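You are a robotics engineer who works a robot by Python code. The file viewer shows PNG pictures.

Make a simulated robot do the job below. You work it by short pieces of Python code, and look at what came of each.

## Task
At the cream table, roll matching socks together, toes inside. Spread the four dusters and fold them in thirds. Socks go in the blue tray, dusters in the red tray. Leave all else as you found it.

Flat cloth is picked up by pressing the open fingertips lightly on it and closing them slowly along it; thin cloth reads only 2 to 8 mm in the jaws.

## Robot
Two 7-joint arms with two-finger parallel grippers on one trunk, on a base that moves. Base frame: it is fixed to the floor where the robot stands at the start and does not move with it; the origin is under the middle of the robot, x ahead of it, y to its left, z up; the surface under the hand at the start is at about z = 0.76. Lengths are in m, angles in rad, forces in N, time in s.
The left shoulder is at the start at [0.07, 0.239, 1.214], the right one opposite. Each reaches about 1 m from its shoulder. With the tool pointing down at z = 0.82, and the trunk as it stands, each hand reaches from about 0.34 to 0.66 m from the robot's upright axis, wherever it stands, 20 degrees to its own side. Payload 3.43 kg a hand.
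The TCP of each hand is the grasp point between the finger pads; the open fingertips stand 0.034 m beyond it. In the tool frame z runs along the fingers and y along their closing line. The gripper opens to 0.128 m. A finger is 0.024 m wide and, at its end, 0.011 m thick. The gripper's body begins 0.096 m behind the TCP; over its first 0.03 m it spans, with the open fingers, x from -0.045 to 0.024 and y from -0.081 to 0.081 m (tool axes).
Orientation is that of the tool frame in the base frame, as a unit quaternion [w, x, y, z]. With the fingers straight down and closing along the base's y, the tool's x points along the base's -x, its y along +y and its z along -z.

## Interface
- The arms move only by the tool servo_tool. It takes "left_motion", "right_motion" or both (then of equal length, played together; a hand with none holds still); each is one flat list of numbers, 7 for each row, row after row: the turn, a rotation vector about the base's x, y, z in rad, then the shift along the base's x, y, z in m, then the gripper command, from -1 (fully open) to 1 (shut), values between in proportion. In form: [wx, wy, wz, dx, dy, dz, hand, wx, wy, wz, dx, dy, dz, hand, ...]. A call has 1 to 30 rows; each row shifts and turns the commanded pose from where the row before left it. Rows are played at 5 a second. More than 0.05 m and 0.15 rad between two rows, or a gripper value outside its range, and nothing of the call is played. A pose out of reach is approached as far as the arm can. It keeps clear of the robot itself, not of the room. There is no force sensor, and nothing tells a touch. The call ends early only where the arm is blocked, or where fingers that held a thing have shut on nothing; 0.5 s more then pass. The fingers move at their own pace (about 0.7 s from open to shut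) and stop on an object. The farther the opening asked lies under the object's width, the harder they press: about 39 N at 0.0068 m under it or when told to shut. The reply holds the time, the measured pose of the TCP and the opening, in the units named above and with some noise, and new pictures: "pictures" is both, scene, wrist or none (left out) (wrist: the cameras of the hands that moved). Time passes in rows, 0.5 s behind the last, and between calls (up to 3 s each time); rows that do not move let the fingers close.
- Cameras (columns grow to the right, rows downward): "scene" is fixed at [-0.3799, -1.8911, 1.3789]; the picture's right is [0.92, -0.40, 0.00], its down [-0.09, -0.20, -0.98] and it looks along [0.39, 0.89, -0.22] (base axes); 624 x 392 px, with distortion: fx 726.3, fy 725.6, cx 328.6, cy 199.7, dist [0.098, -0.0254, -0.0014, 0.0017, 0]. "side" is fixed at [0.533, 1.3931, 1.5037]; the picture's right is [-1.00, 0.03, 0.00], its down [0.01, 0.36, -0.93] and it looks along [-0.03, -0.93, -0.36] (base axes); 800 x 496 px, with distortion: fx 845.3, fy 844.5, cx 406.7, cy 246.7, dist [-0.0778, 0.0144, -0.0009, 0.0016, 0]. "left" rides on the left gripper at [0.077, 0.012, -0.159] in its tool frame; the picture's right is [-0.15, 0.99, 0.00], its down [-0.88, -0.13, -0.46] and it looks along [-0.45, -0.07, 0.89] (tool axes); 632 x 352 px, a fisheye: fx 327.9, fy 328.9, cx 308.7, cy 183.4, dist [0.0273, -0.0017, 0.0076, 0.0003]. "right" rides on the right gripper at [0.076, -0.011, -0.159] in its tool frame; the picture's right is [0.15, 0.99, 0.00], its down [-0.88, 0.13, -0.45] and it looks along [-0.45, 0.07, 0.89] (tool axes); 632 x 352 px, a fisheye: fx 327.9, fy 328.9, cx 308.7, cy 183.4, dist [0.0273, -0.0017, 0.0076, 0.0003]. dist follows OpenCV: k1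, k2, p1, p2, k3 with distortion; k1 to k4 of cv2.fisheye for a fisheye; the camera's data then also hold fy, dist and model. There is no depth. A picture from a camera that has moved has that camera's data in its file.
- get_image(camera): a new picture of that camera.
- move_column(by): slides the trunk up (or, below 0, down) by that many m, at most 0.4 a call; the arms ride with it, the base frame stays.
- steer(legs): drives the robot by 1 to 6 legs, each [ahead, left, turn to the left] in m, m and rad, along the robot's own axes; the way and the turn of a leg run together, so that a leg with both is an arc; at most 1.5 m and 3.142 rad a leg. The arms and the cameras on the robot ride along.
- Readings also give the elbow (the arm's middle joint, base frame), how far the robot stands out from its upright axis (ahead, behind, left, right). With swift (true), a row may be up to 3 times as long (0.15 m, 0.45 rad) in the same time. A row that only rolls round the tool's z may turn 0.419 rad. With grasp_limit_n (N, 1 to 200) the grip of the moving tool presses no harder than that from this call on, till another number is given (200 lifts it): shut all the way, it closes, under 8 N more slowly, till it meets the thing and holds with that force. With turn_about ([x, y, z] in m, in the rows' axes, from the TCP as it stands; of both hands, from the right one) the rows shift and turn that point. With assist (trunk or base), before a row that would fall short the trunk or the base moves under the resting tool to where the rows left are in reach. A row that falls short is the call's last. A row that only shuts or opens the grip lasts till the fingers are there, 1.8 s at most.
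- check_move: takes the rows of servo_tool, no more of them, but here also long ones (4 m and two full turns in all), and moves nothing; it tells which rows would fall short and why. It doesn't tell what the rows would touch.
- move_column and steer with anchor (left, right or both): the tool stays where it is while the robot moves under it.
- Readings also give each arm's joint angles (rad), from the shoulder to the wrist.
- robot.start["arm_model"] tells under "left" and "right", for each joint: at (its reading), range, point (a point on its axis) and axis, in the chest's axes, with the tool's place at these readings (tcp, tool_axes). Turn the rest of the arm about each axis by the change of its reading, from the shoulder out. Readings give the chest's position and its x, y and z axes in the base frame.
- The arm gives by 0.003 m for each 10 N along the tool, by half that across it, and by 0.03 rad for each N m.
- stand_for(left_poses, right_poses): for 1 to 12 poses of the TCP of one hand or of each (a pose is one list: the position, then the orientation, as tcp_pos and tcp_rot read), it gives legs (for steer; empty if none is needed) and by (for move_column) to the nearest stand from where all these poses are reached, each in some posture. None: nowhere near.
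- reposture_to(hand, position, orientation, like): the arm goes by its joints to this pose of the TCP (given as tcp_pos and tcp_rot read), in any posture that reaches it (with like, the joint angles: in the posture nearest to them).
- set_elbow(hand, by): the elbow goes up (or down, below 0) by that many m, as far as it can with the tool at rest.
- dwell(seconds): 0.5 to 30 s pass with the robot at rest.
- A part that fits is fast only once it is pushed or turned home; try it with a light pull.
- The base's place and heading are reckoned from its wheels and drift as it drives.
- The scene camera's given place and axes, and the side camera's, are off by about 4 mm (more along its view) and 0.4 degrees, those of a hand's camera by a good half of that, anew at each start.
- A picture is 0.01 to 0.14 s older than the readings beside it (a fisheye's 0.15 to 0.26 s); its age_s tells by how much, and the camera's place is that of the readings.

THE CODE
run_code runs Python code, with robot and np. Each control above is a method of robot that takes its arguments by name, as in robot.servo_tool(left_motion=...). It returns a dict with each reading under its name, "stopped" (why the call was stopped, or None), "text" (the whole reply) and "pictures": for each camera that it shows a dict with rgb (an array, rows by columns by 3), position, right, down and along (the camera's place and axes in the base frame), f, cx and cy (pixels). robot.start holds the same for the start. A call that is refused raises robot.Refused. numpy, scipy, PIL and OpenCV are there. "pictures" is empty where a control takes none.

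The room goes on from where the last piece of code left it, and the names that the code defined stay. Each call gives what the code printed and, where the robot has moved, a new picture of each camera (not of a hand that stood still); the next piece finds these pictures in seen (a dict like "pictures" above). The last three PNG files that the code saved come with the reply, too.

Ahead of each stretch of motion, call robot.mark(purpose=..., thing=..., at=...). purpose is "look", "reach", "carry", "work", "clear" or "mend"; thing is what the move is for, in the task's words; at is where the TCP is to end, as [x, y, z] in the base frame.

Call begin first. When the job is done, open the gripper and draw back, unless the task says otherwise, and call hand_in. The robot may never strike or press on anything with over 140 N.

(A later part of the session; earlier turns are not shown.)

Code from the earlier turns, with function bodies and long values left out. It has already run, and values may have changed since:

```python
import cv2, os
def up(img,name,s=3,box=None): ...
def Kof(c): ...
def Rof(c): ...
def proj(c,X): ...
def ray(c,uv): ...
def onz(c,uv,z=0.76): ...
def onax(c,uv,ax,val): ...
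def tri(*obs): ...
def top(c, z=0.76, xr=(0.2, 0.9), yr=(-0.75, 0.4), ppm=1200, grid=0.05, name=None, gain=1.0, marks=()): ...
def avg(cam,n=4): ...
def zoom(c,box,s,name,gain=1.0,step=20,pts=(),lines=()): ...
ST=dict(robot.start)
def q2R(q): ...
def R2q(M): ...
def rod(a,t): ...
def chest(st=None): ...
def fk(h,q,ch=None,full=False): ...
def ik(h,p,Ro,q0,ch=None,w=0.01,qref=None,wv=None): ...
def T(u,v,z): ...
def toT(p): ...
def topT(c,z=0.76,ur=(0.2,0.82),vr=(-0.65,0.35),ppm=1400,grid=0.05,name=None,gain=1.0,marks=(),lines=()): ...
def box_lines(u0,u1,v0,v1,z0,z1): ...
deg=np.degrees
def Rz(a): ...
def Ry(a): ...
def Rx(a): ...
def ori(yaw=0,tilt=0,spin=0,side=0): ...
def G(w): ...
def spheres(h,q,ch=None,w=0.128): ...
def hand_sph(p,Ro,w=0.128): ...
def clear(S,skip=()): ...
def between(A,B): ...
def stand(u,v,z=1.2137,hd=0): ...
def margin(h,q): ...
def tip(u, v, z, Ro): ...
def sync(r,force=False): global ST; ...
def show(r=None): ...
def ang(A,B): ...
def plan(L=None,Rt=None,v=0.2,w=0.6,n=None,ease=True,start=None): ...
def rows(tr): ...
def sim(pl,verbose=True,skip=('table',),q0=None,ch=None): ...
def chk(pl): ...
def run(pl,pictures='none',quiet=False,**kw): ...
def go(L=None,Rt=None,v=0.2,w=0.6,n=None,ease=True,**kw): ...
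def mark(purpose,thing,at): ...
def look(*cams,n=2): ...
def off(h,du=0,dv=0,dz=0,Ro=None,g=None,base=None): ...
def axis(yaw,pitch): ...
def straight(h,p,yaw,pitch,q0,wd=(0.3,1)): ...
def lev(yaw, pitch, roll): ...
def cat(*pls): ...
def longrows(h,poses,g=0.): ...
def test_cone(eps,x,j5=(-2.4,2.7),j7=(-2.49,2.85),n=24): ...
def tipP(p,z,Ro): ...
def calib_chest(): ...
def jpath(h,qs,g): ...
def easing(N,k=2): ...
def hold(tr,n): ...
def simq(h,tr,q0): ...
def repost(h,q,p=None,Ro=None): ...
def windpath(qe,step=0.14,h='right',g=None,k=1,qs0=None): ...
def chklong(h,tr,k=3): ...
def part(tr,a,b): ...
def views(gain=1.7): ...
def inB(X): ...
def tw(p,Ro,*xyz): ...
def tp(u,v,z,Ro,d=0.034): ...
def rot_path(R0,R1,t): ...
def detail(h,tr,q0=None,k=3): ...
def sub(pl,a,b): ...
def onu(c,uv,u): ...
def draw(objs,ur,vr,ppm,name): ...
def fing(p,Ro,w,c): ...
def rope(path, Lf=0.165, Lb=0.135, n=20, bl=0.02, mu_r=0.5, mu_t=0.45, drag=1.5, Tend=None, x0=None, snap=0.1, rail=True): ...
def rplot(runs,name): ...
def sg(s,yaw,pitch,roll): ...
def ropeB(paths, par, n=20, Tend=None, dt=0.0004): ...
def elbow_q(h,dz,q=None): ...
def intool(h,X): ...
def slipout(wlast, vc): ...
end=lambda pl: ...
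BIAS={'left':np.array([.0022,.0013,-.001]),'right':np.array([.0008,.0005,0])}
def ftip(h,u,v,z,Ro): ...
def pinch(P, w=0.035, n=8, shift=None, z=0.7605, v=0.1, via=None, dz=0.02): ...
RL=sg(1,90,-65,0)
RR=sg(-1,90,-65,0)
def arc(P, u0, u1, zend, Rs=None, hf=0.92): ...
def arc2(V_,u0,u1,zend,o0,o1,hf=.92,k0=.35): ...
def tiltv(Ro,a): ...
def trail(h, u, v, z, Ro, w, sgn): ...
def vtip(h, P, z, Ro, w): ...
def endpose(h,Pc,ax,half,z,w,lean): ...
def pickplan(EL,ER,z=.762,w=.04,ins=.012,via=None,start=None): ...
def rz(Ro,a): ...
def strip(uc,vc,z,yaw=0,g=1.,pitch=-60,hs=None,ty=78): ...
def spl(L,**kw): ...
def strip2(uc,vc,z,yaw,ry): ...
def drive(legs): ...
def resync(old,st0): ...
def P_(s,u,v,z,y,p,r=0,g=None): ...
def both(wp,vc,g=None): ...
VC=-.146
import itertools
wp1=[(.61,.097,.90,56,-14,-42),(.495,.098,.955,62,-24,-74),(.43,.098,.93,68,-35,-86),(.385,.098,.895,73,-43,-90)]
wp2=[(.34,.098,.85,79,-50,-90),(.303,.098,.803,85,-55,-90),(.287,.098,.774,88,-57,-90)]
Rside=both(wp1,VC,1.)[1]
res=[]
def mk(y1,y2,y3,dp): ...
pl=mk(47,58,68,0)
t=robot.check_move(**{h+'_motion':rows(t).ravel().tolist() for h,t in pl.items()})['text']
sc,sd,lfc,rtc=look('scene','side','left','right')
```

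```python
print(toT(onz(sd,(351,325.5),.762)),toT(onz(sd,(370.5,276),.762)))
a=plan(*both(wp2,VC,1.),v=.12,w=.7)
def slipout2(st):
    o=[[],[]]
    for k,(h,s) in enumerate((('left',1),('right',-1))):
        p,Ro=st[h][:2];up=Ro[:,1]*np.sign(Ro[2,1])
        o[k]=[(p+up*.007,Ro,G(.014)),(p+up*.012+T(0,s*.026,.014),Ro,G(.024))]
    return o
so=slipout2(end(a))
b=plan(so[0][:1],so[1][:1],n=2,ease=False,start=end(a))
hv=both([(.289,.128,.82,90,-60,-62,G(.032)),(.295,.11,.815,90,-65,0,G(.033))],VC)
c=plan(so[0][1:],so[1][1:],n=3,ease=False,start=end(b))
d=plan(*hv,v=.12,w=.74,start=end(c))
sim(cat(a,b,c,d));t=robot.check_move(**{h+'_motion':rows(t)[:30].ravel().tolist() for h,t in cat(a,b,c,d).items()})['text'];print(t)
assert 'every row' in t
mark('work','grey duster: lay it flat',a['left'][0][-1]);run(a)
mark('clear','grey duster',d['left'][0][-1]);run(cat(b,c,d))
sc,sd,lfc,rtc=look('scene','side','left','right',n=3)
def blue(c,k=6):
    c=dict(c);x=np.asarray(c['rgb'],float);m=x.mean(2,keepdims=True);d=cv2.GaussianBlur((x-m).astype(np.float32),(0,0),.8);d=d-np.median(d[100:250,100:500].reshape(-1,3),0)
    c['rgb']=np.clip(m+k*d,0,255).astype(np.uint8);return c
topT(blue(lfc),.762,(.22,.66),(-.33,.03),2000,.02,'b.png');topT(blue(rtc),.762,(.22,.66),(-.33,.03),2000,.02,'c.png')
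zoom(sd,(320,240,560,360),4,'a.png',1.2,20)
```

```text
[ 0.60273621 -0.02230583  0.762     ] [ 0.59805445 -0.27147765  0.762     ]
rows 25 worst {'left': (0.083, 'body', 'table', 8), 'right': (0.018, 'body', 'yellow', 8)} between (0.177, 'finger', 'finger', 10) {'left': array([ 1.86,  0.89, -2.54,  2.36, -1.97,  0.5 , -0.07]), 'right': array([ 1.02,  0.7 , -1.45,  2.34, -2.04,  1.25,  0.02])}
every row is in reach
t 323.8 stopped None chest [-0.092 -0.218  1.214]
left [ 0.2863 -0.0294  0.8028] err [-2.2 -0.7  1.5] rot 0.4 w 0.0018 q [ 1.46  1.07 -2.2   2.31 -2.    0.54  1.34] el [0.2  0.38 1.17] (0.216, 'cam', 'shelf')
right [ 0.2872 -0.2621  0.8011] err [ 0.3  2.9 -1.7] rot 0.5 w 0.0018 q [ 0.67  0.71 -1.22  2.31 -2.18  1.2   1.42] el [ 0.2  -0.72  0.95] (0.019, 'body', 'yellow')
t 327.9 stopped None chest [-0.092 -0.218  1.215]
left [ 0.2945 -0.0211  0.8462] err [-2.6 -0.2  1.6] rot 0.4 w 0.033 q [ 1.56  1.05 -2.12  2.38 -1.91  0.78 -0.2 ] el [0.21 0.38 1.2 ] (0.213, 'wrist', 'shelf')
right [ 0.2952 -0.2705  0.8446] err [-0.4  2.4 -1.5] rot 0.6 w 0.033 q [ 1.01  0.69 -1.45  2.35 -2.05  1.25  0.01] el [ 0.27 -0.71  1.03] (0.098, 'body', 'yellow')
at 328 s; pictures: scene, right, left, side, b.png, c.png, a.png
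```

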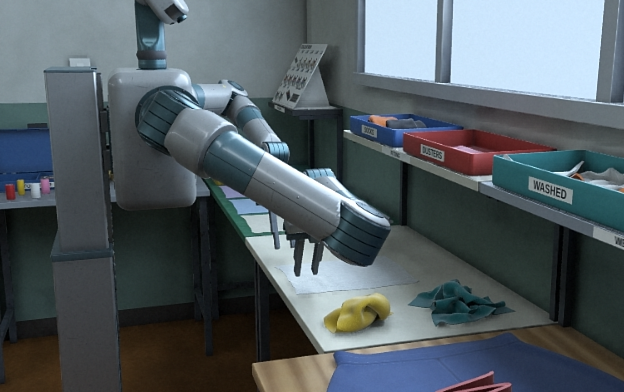

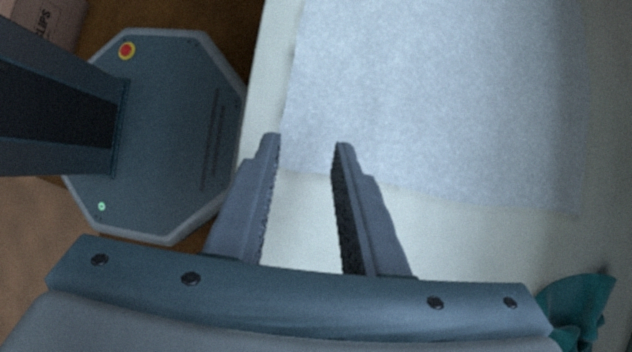

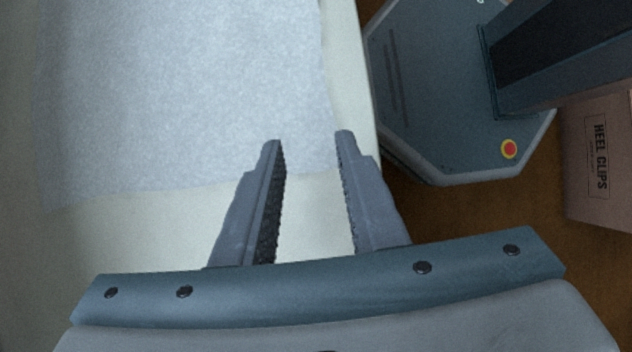

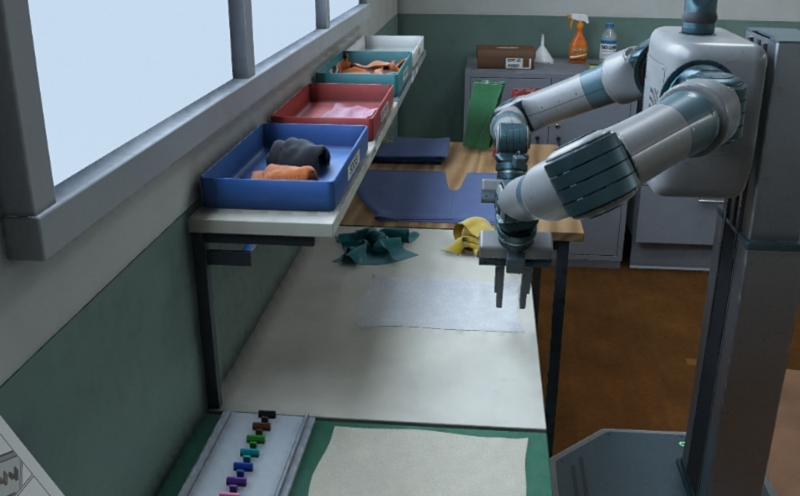

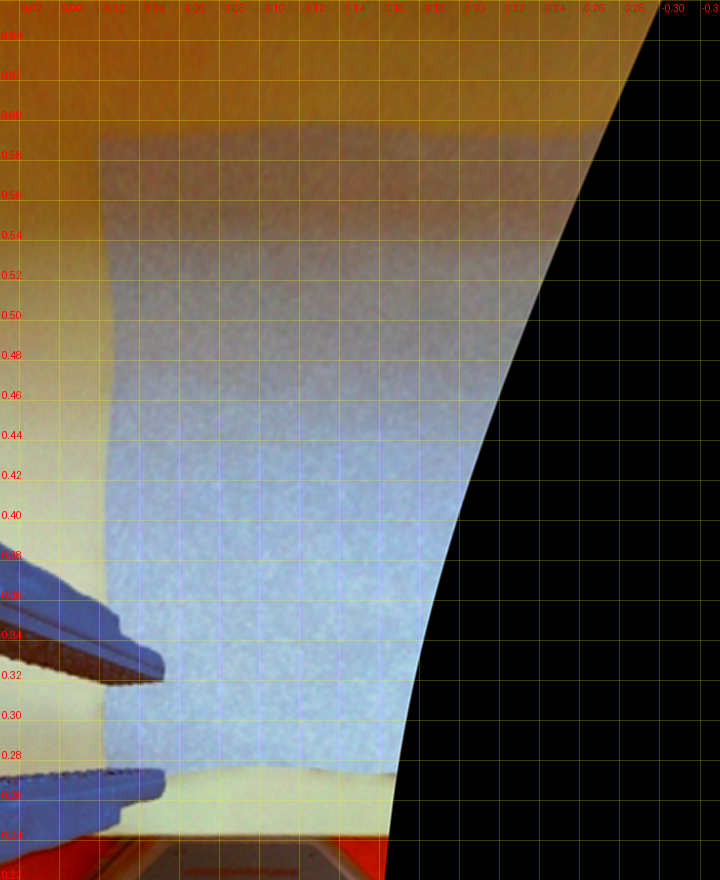

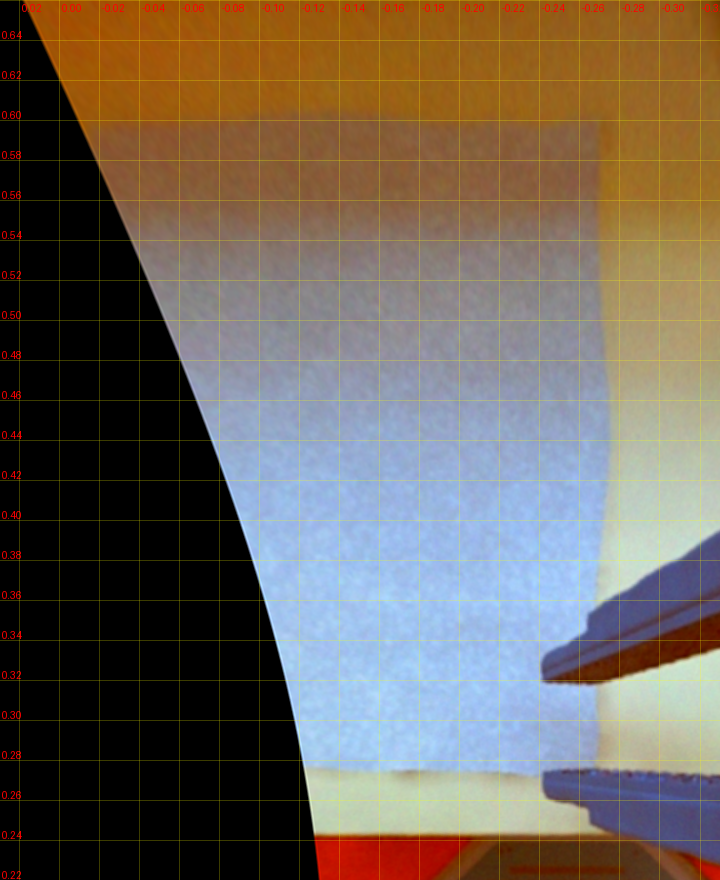

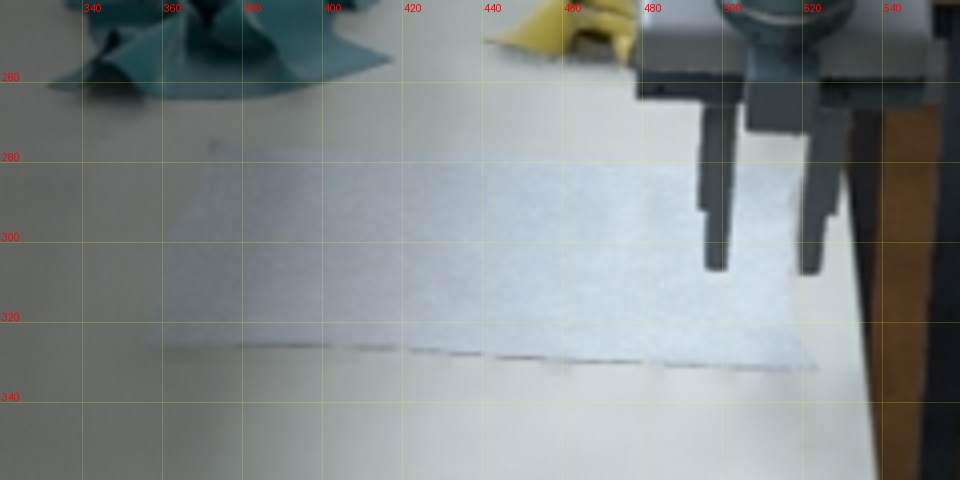

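```python
BIAS['right']=np.array([.0004,-.0025,.0013]);BIAS['left']=np.array([.0023,.0005,-.0013])
vl,vr=-.045,-.247
a,b,c=pinch({'left':(.2955,vl,RL),'right':(.2955,vr,RR)},w=.034,shift={'left':(.0155,0),'right':(.0155,0)})
sim(cat(a,b,c))
mark('reach','grey duster: near corners',b['left'][0][-1]);run(cat(a,b,c))
lfc,rtc=look('left','right')
zoom(lfc,(200,40,420,220),3,'b.png',1.,20);zoom(rtc,(200,40,420,220),3,'c.png',1.,20)
```

```text
rows 15 worst {'left': (0.107, 'body', 'table', 6), 'right': (0.068, 'body', 'yellow', 6)} between (0.174, 'cam', 'cam', 3) {'left': array([ 1.46,  0.97, -2.13,  2.24, -1.95,  0.69, -0.23]), 'right': array([ 0.96,  0.67, -1.48,  2.22, -2.11,  1.18, -0.06])}
t 331.0 stopped None chest [-0.093 -0.219  1.214]
left [ 0.3103 -0.0299  0.798 ] err [-3.   0.2  2.9] rot 0.4 w 0.0023 q [ 1.46  0.98 -2.13  2.27 -1.98  0.7  -0.2 ] el [0.23 0.36 1.17] (0.203, 'wrist', 'shelf')
right [ 0.3107 -0.2611  0.798 ] err [-0.7  2.7  0.3] rot 0.9 w 0.0026 q [ 0.96  0.66 -1.49  2.23 -2.1   1.18 -0.06] el [ 0.27 -0.7   1.01] (0.07, 'body', 'yellow')
at 331 s; pictures: scene, right, left, side, b.png, c.png
```

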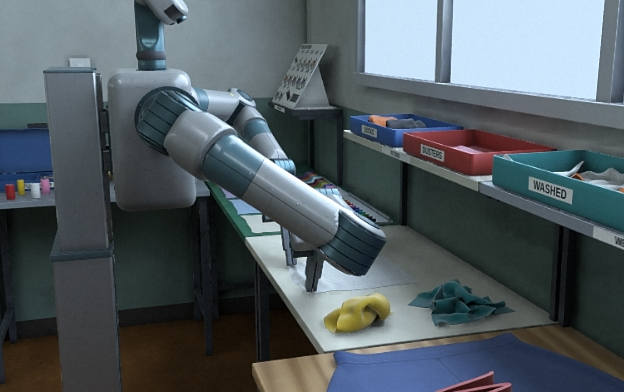

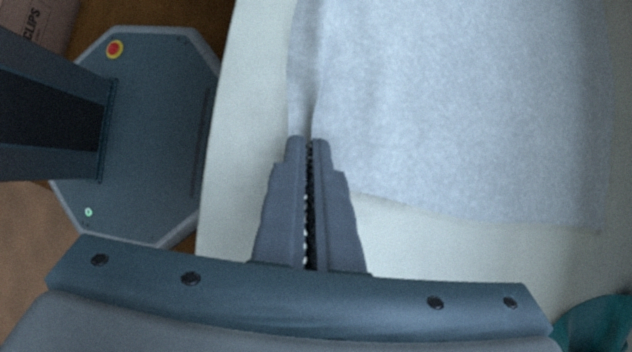

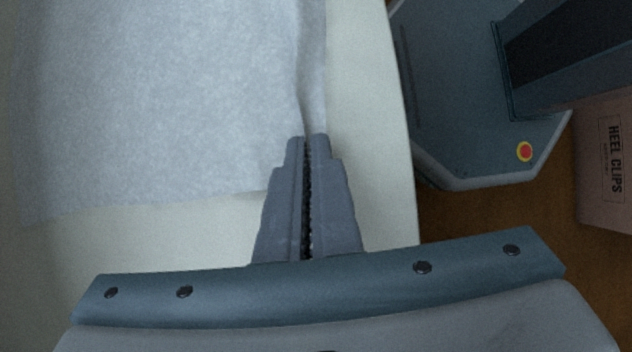

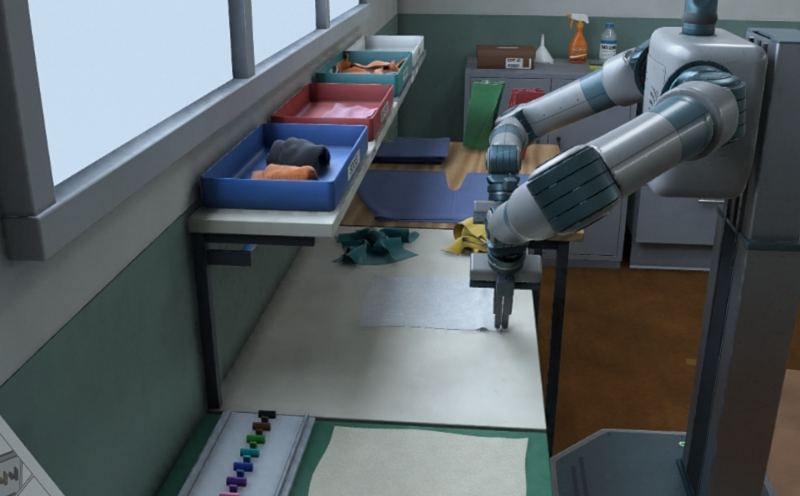

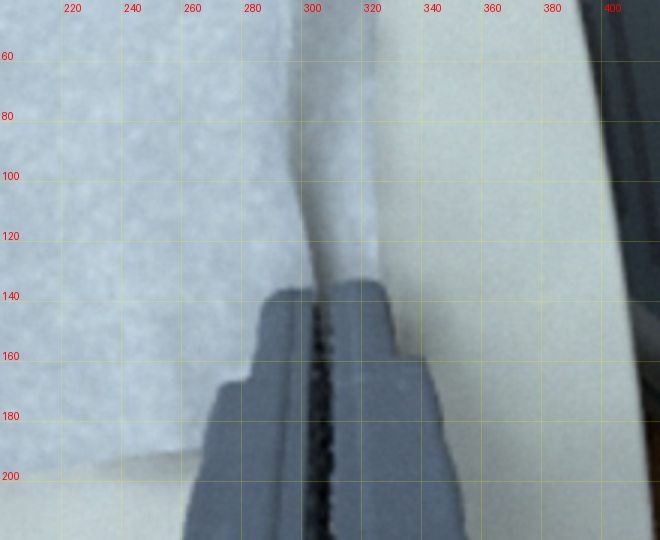

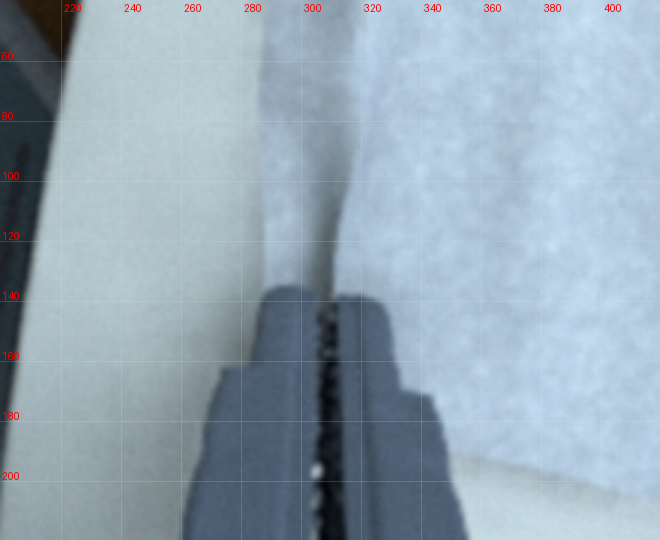

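```python
def fold1(vl,vr,u0,u1,uend):
    W=arc2({'left':(vl,vl-.001),'right':(vr,vr+.0005)},u0,u1,.770,(90,-65,0),(90,-65,0))
    a=plan(W['left'],W['right'],v=.11)
    b=plan(*[[off(h,du=0,g=G(.04),base=end(a)[h])] for h in('left','right')],n=3,ease=False,start=end(a))
    W=[]
    for h,s,v in(('left',1,vl-.004),('right',-1,vr+.004)):
        R1=sg(s,90,-65,0);R2=sg(s,89,-57,0)
        W.append([(ftip(h,u1+.002,v,.7664,R1),R1,G(.04)),(ftip(h,u1+.04,v,.766,R1),R1,G(.036)),(ftip(h,uend,v,.7658,R2),R2,G(.033))])
    c=plan(*W,v=.07,start=end(b))
    return a,b,c
a,b,c=fold1(vl,vr,.311,.432,.506)
sim(cat(a,b,c))
mark('work','grey duster: fold the near third over',a['left'][0][-1]);run(cat(a,b,c))
sc,sd,lfc,rtc=look('scene','side','left','right',n=3)
zoom(sd,(340,250,500,350),7,'a.png',1.,20)
topT(blue(lfc,3),.764,(.33,.63),(-.30,.02),2400,.02,'b.png');topT(blue(rtc,3),.764,(.33,.63),(-.30,.02),2400,.02,'c.png')
```

```text
rows 19 worst {'left': (0.029, 'wrist', 'shelf', 19), 'right': (0.028, 'wrist', 'shelf', 19)} between (0.166, 'cam', 'cam', 13) {'left': array([ 1.38,  0.81, -1.88,  1.61, -1.2 ,  0.74, -1.01]), 'right': array([ 1.04,  0.57, -1.34,  1.63, -1.68,  1.04, -0.64])}
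t 340.9 stopped None chest [-0.09  -0.218  1.215]
left [ 0.5062 -0.0296  0.8007] err [-1.8  0.4  1.1] rot 0.5 w 0.0343 q [ 1.4   0.82 -1.9   1.66 -1.23  0.72 -0.97] el [0.28 0.31 1.15] (0.031, 'wrist', 'shelf')
right [ 0.5056 -0.2607  0.8008] err [-0.5  3.3 -1.4] rot 0.6 w 0.0325 q [ 1.04  0.57 -1.35  1.64 -1.69  1.03 -0.63] el [ 0.3  -0.66  1.03] (0.03, 'wrist', 'shelf')
at 341 s; pictures: scene, right, left, side, a.png, b.png, c.png
```

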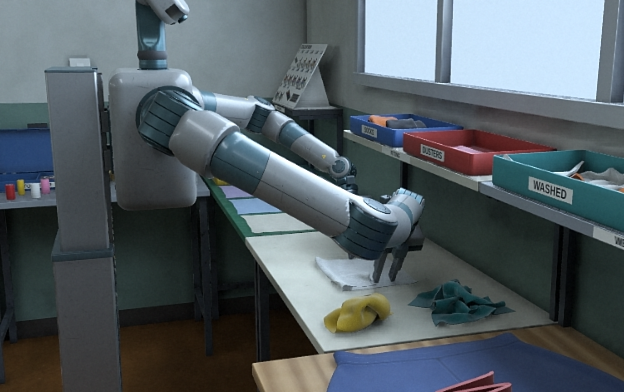

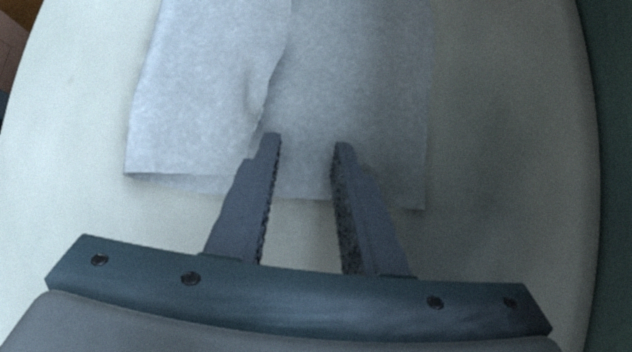

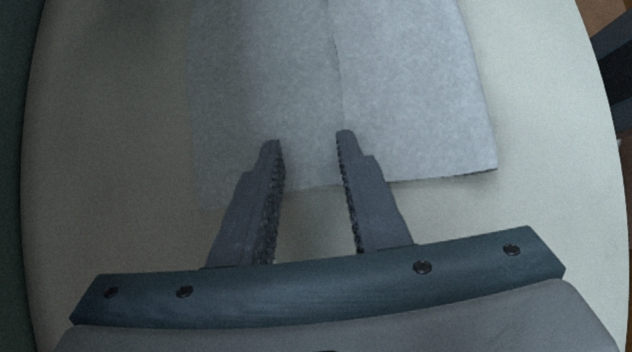

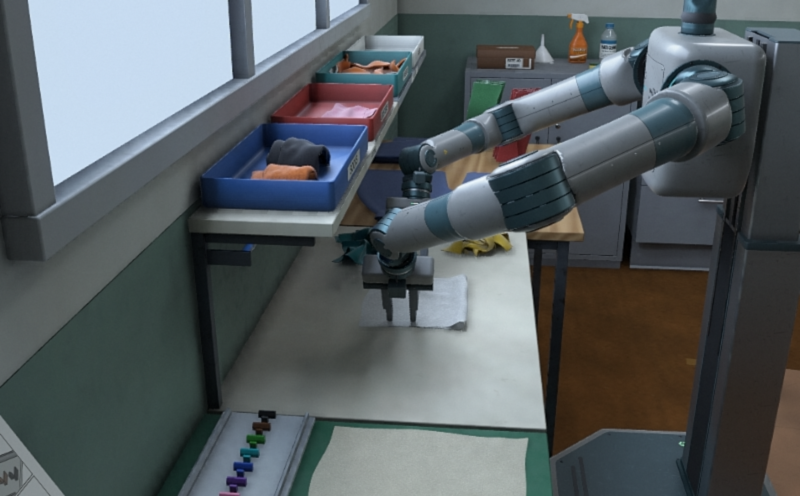

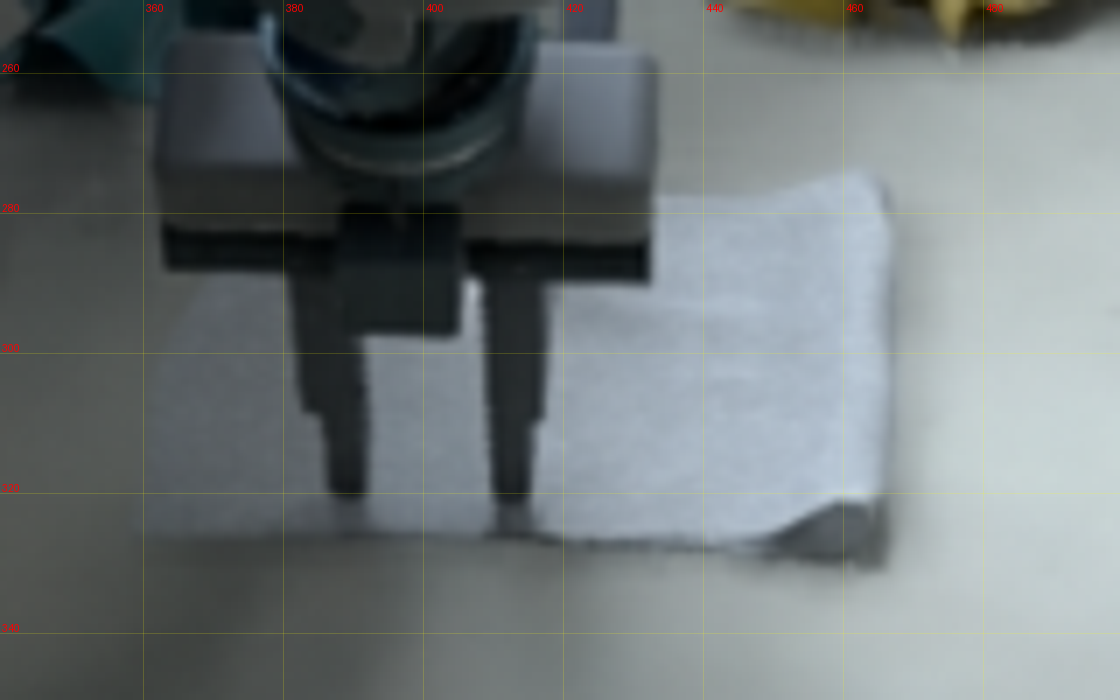

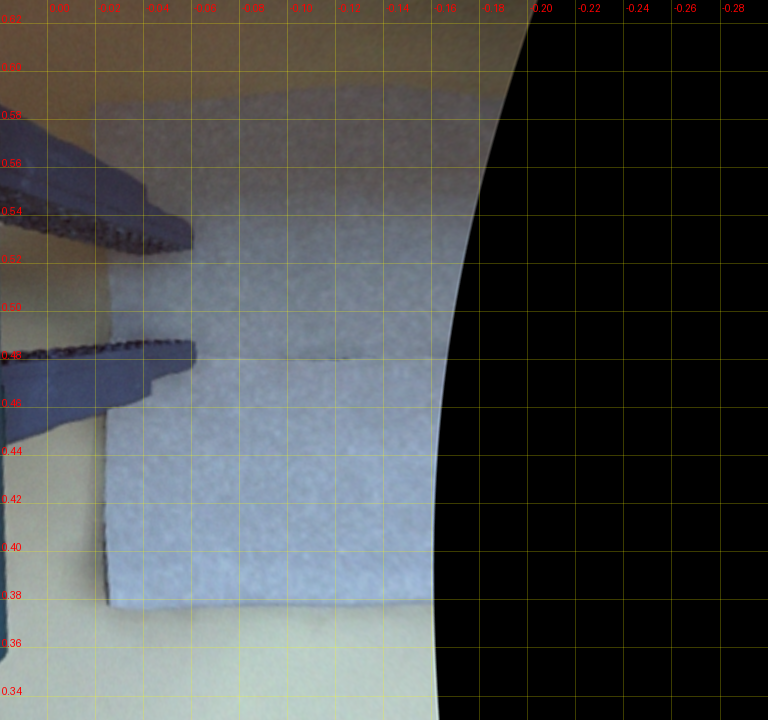

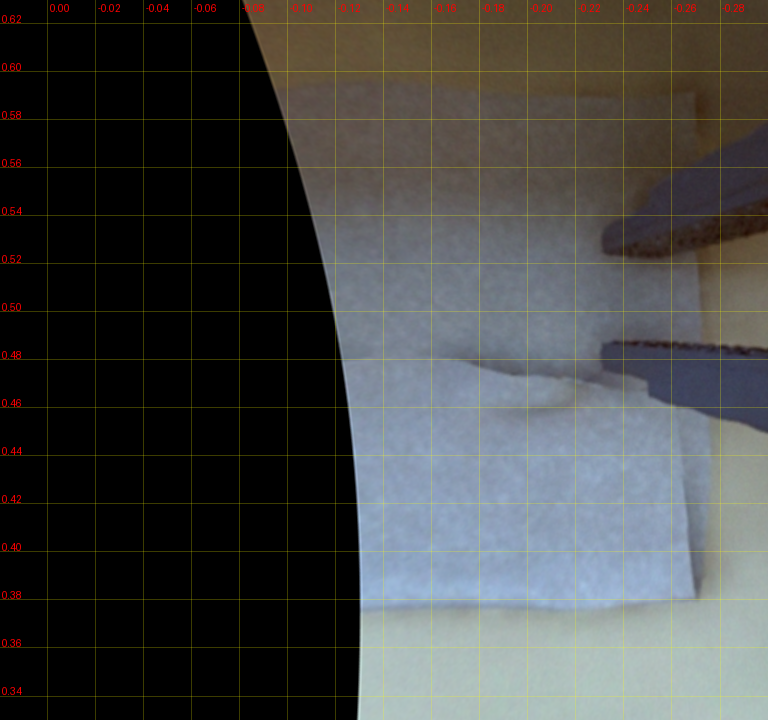

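```python
RL3=sg(1,86,-45,0);RR3=sg(-1,86,-45,0)
a,b,c=pinch({'left':(.565,-.039,RL3),'right':(.568,-.249,RR3)},w=.033,n=8,shift={'left':(-.015,-.001),'right':(-.015,.001)},dz=.012,z=.7608,
  via={'left':[(ftip('left',.527,-.044,.774,sg(1,88,-49,0)),sg(1,88,-49,0),None)],'right':[(ftip('right',.528,-.246,.774,sg(-1,88,-49,0)),sg(-1,88,-49,0),None)]})
sim(cat(a,b,c))
mark('reach','grey duster: far corners',b['left'][0][-1]);run(cat(a,b,c))
lfc,rtc=look('left','right')
zoom(lfc,(200,40,420,220),3,'b.png',1.2,20);zoom(rtc,(200,40,420,220),3,'c.png',1.2,20)
```

```text
rows 17 worst {'left': (0.028, 'wrist', 'shelf', 1), 'right': (0.005, 'finger', 'tealD', 8)} between (0.217, 'finger', 'finger', 1) {'left': array([ 1.2 ,  0.81, -1.67,  1.39, -0.92,  0.8 , -1.37]), 'right': array([ 0.95,  0.56, -1.22,  1.44, -1.48,  0.94, -0.92])}
t 344.4 stopped None chest [-0.091 -0.219  1.214]
left [ 0.5483 -0.0156  0.7944] err [-2.3 -0.   2.4] rot 0.7 w 0.0021 q [ 1.22  0.83 -1.7   1.43 -0.91  0.76 -1.35] el [0.27 0.31 1.1 ] (0.046, 'wrist', 'shelf')
right [ 0.5518 -0.2712  0.795 ] err [0.1 3.3 0.4] rot 0.4 w 0.0023 q [ 0.95  0.56 -1.22  1.46 -1.49  0.93 -0.91] el [ 0.29 -0.66  1.  ] (0.011, 'finger', 'tealD')
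at 344 s; pictures: scene, right, left, side, b.png, c.png
```

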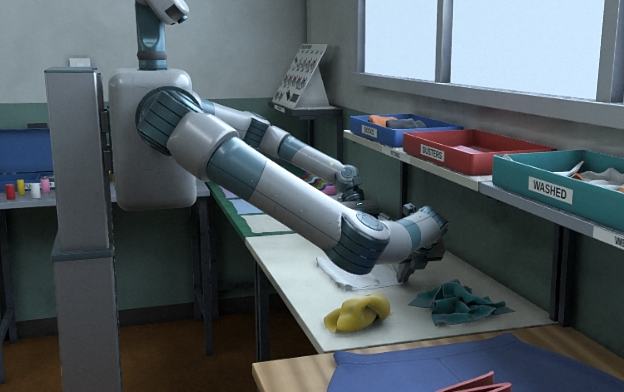

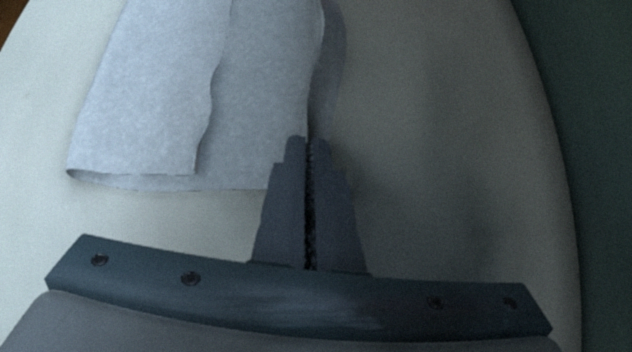

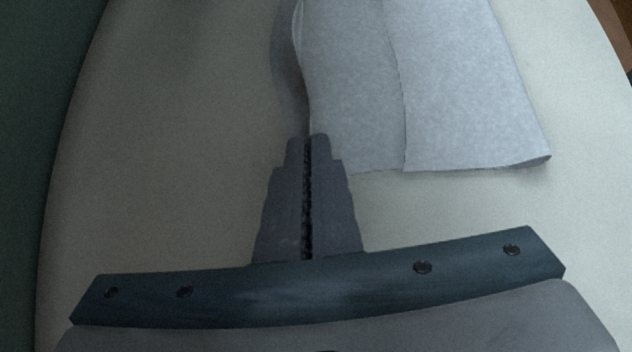

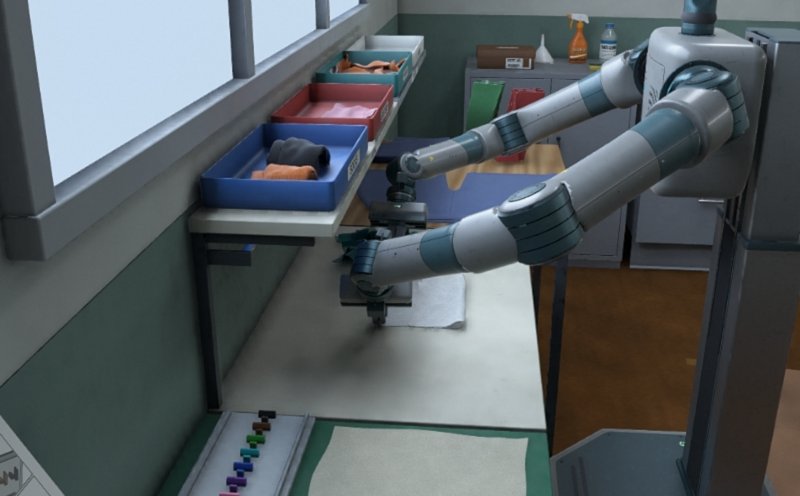

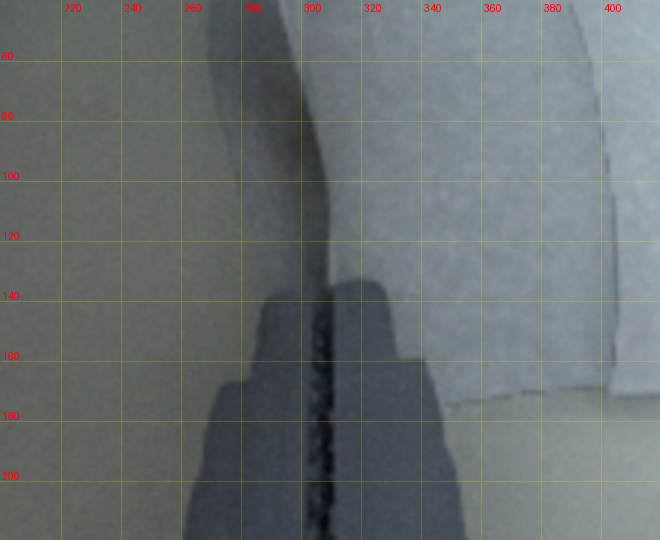

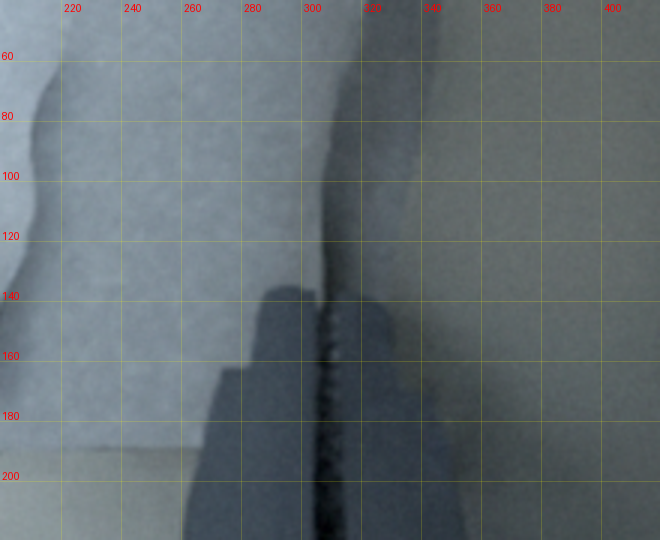

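```python
def fold2(V_,u0,u1,o0=(86,-45,0)):
    W=arc2(V_,u0,u1,.776,o0,(90,-56,0))
    a=plan(W['left'],W['right'],v=.1)
    W=[];W2=[]
    for h,s in(('left',1),('right',-1)):
        Ro=tiltv(sg(s,90,-58,0),12);v=V_[h][1]-s*.003
        W.append([(trail(h,u1+.029,v,.7765,Ro,.06,1),Ro,G(.06))])
        W2.append([(trail(h,u1+.025,v,.7695,Ro,.06,1),Ro,G(.06)),(trail(h,u1-.005,v,.770,Ro,.06,1),Ro,G(.06)),(trail(h,u1-.036,v,.776,Ro,.06,1),Ro,G(.06))])
    b=plan(*W,n=4,ease=False,start=end(a))
    c=plan(*W2,v=.055,start=end(b))
    return a,b,c
a,b,c=fold2({'left':(-.040,-.044),'right':(-.248,-.249)},.5515,.423)
sim(cat(a,b,c))
mark('work','grey duster: fold the far third over',a['left'][0][-1]);run(cat(a,b,c))
sc,sd,lfc,rtc=look('scene','side','left','right',n=3)
zoom(sd,(370,250,530,350),7,'a.png',1.,20)
topT(blue(lfc,2),.769,(.33,.53),(-.30,.02),3000,.02,'b.png');topT(blue(rtc,2),.769,(.33,.53),(-.30,.02),3000,.02,'c.png')
```

```text
rows 23 worst {'left': (0.017, 'wrist', 'shelf', 4), 'right': (0.014, 'finger', 'tealD', 1)} between (0.215, 'finger', 'finger', 15) {'left': array([ 1.43,  0.95, -1.97,  1.97, -1.27,  0.78, -0.76]), 'right': array([ 0.99,  0.67, -1.36,  1.98, -1.67,  1.12, -0.34])}
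t 349.6 stopped None chest [-0.091 -0.218  1.214]
left [ 0.3636 -0.0285  0.8182] err [-2.4 -0.1  0.6] rot 0.6 w 0.0598 q [ 1.46  0.96 -2.01  2.   -1.29  0.75 -0.73] el [0.24 0.35 1.17] (0.111, 'wrist', 'shelf')
right [ 0.3635 -0.2624  0.8187] err [-0.6  4.1 -1.5] rot 0.4 w 0.0601 q [ 1.    0.68 -1.4   1.99 -1.67  1.1  -0.33] el [ 0.27 -0.7   1.03] (0.059, 'body', 'yellow')
at 350 s; pictures: scene, right, left, side, a.png, b.png, c.png
```

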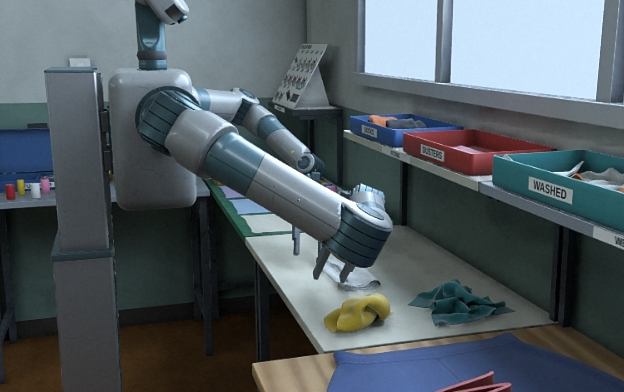

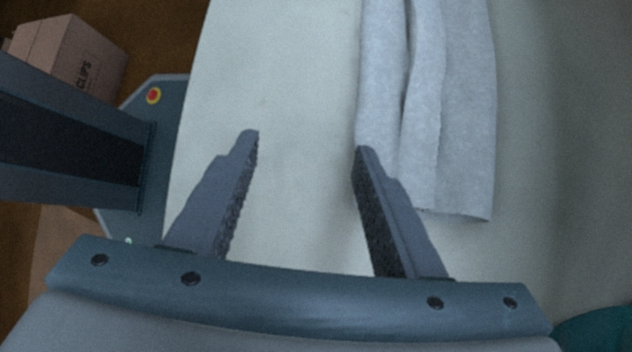

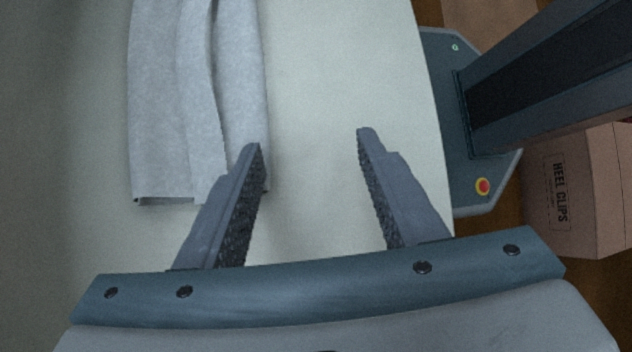

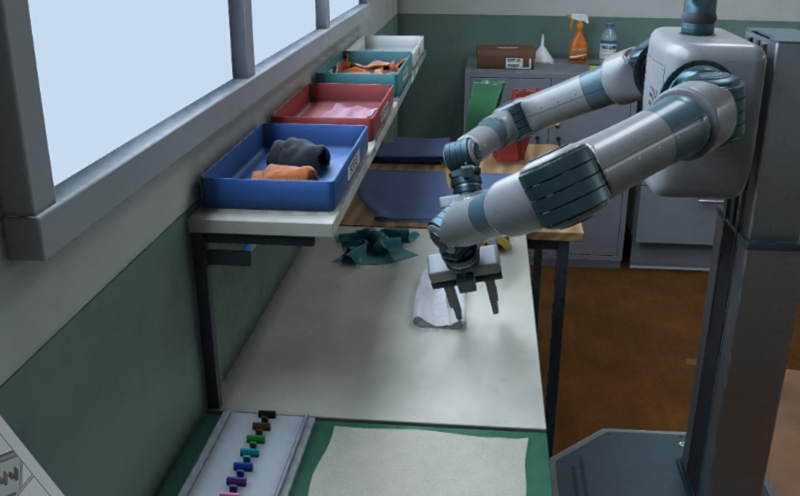

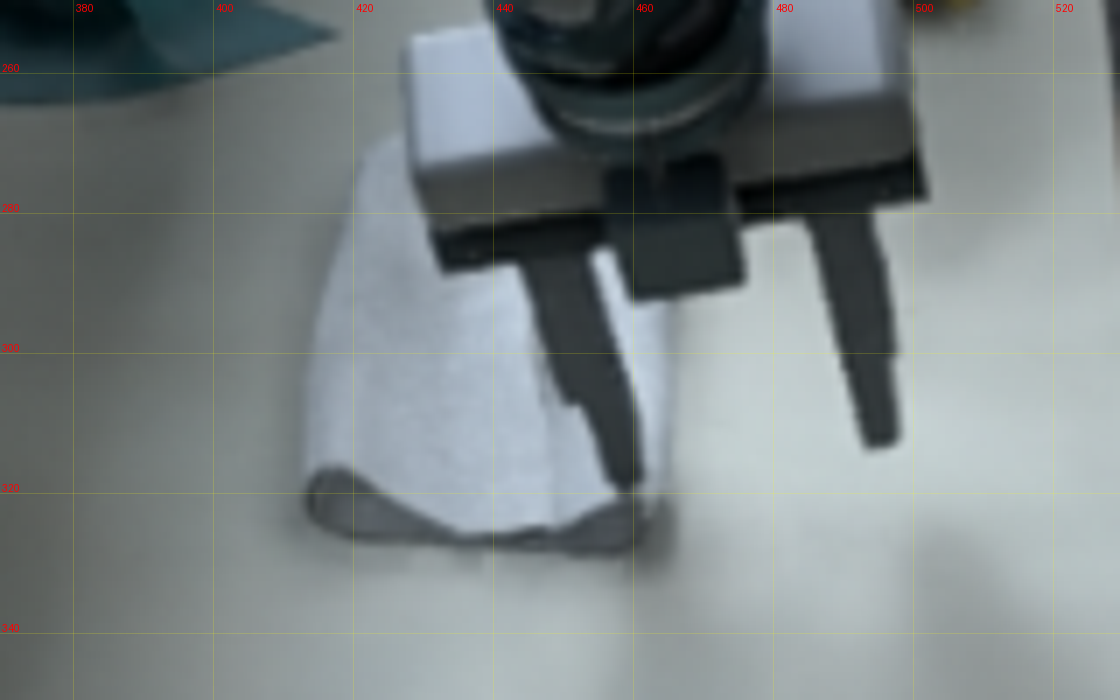

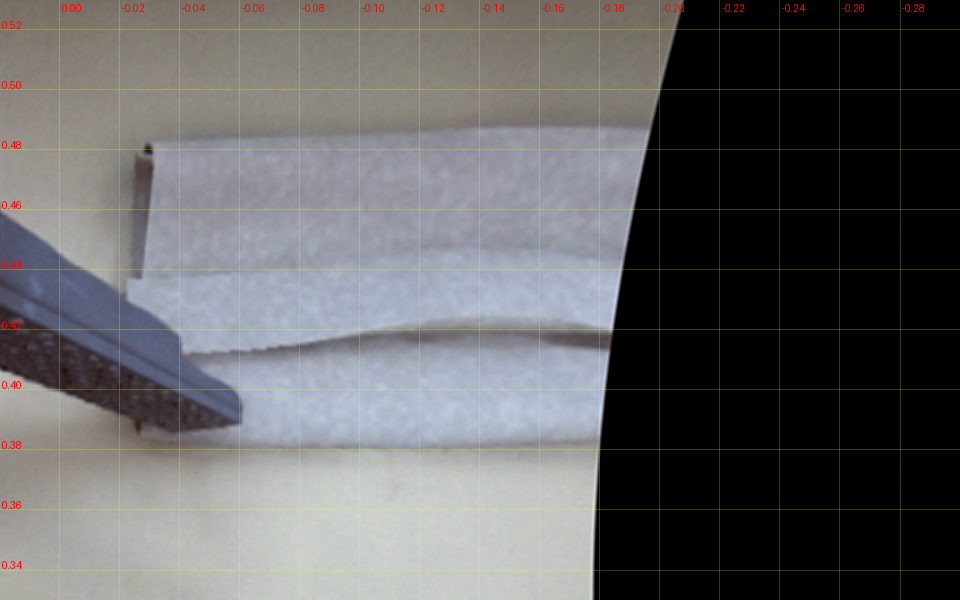

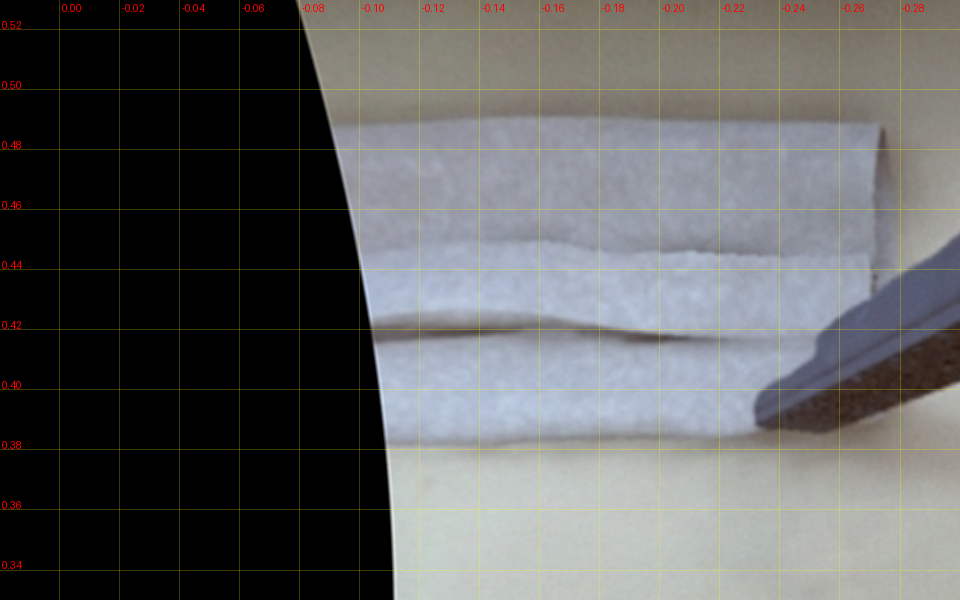

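```python
def spreadplan(P,w0,w1,dh,z,pitch=-65,n=8,dz=.012,via=None,yaw=90):
    # P {hand:(u of the far finger's inner face, v)}; the far finger stays, the near one stands dh higher
    def pose(h,w,zz,d):
        s=1 if h=='left' else -1;Ro=tiltv(sg(s,yaw,pitch,0),deg(np.arctan2(d,w+.011)))
        return (trail(h,P[h][0],P[h][1],zz,Ro,w,1),Ro,G(w))
    H=('left','right')
    a=plan(*[(via[h] if via else [])+[pose(h,w0,z+dz,dh[0])] for h in H],v=.1)
    b=plan(*[[pose(h,w0,z,dh[0])] for h in H],n=3,start=end(a))
    c={}
    for h in H:
        x=[pose(h,w0+(w1-w0)*t,z,dh[0]+(dh[1]-dh[0])*t) for t in np.linspace(0,1,n+1)]
        c[h]=tuple(np.array([y[k] for y in x]) for k in range(3))
    return a,b,c
via={h:[off(h,du=.025,dz=.006,g=G(.04))] for h in('left','right')}
a,b,c=spreadplan({'left':(.452,-.064),'right':(.459,-.234)},.016,.072,(.0012,.0008),.7622,via=via,dz=.018)
sim(cat(a,b,c))
mark('mend','grey duster: turn its folded-back hem out',b['left'][0][-1]);run(cat(a,b));run(c)
sc,sd,lfc,rtc=look('scene','side','left','right',n=3)
zoom(sd,(370,250,530,350),7,'a.png',1.,20)
topT(blue(lfc,2),.769,(.33,.53),(-.30,.02),3000,.02,'b.png');topT(blue(rtc,2),.769,(.33,.53),(-.30,.02),3000,.02,'c.png')
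```

```text
rows 17 worst {'left': (0.052, 'wrist', 'shelf', 6), 'right': (0.046, 'wrist', 'shelf', 6)} between (0.142, 'cam', 'cam', 6) {'left': array([ 1.49,  0.82, -2.06,  1.95, -1.59,  0.7 , -0.52]), 'right': array([ 1.06,  0.58, -1.45,  1.89, -1.88,  1.13, -0.31])}
t 351.7 stopped None chest [-0.091 -0.219  1.215]
left [ 0.4453 -0.0494  0.8001] err [-2.4 -0.3  2.5] rot 0.5 w 0.0159 q [ 1.5   0.79 -2.04  1.86 -1.46  0.74 -0.62] el [0.3  0.3  1.18] (0.063, 'wrist', 'shelf')
right [ 0.452  -0.2475  0.8007] err [-0.8  3.4  0.5] rot 0.5 w 0.0164 q [ 1.08  0.54 -1.42  1.79 -1.8   1.15 -0.4 ] el [ 0.31 -0.65  1.04] (0.053, 'body', 'tealD')
t 353.9 stopped None chest [-0.091 -0.218  1.214]
left [ 0.4165 -0.0494  0.7996] err [-2.1 -0.3  2.4] rot 0.5 w 0.072 q [ 1.5   0.83 -2.07  1.98 -1.63  0.7  -0.48] el [0.28 0.32 1.18] (0.098, 'wrist', 'shelf')
right [ 0.4232 -0.247   0.7998] err [-0.5  3.8 -0. ] rot 0.7 w 0.0718 q [ 1.05  0.57 -1.44  1.91 -1.9   1.14 -0.3 ] el [ 0.3  -0.66  1.03] (0.057, 'body', 'tealD')
at 354 s; pictures: scene, right, left, side, a.png, b.png, c.png
```

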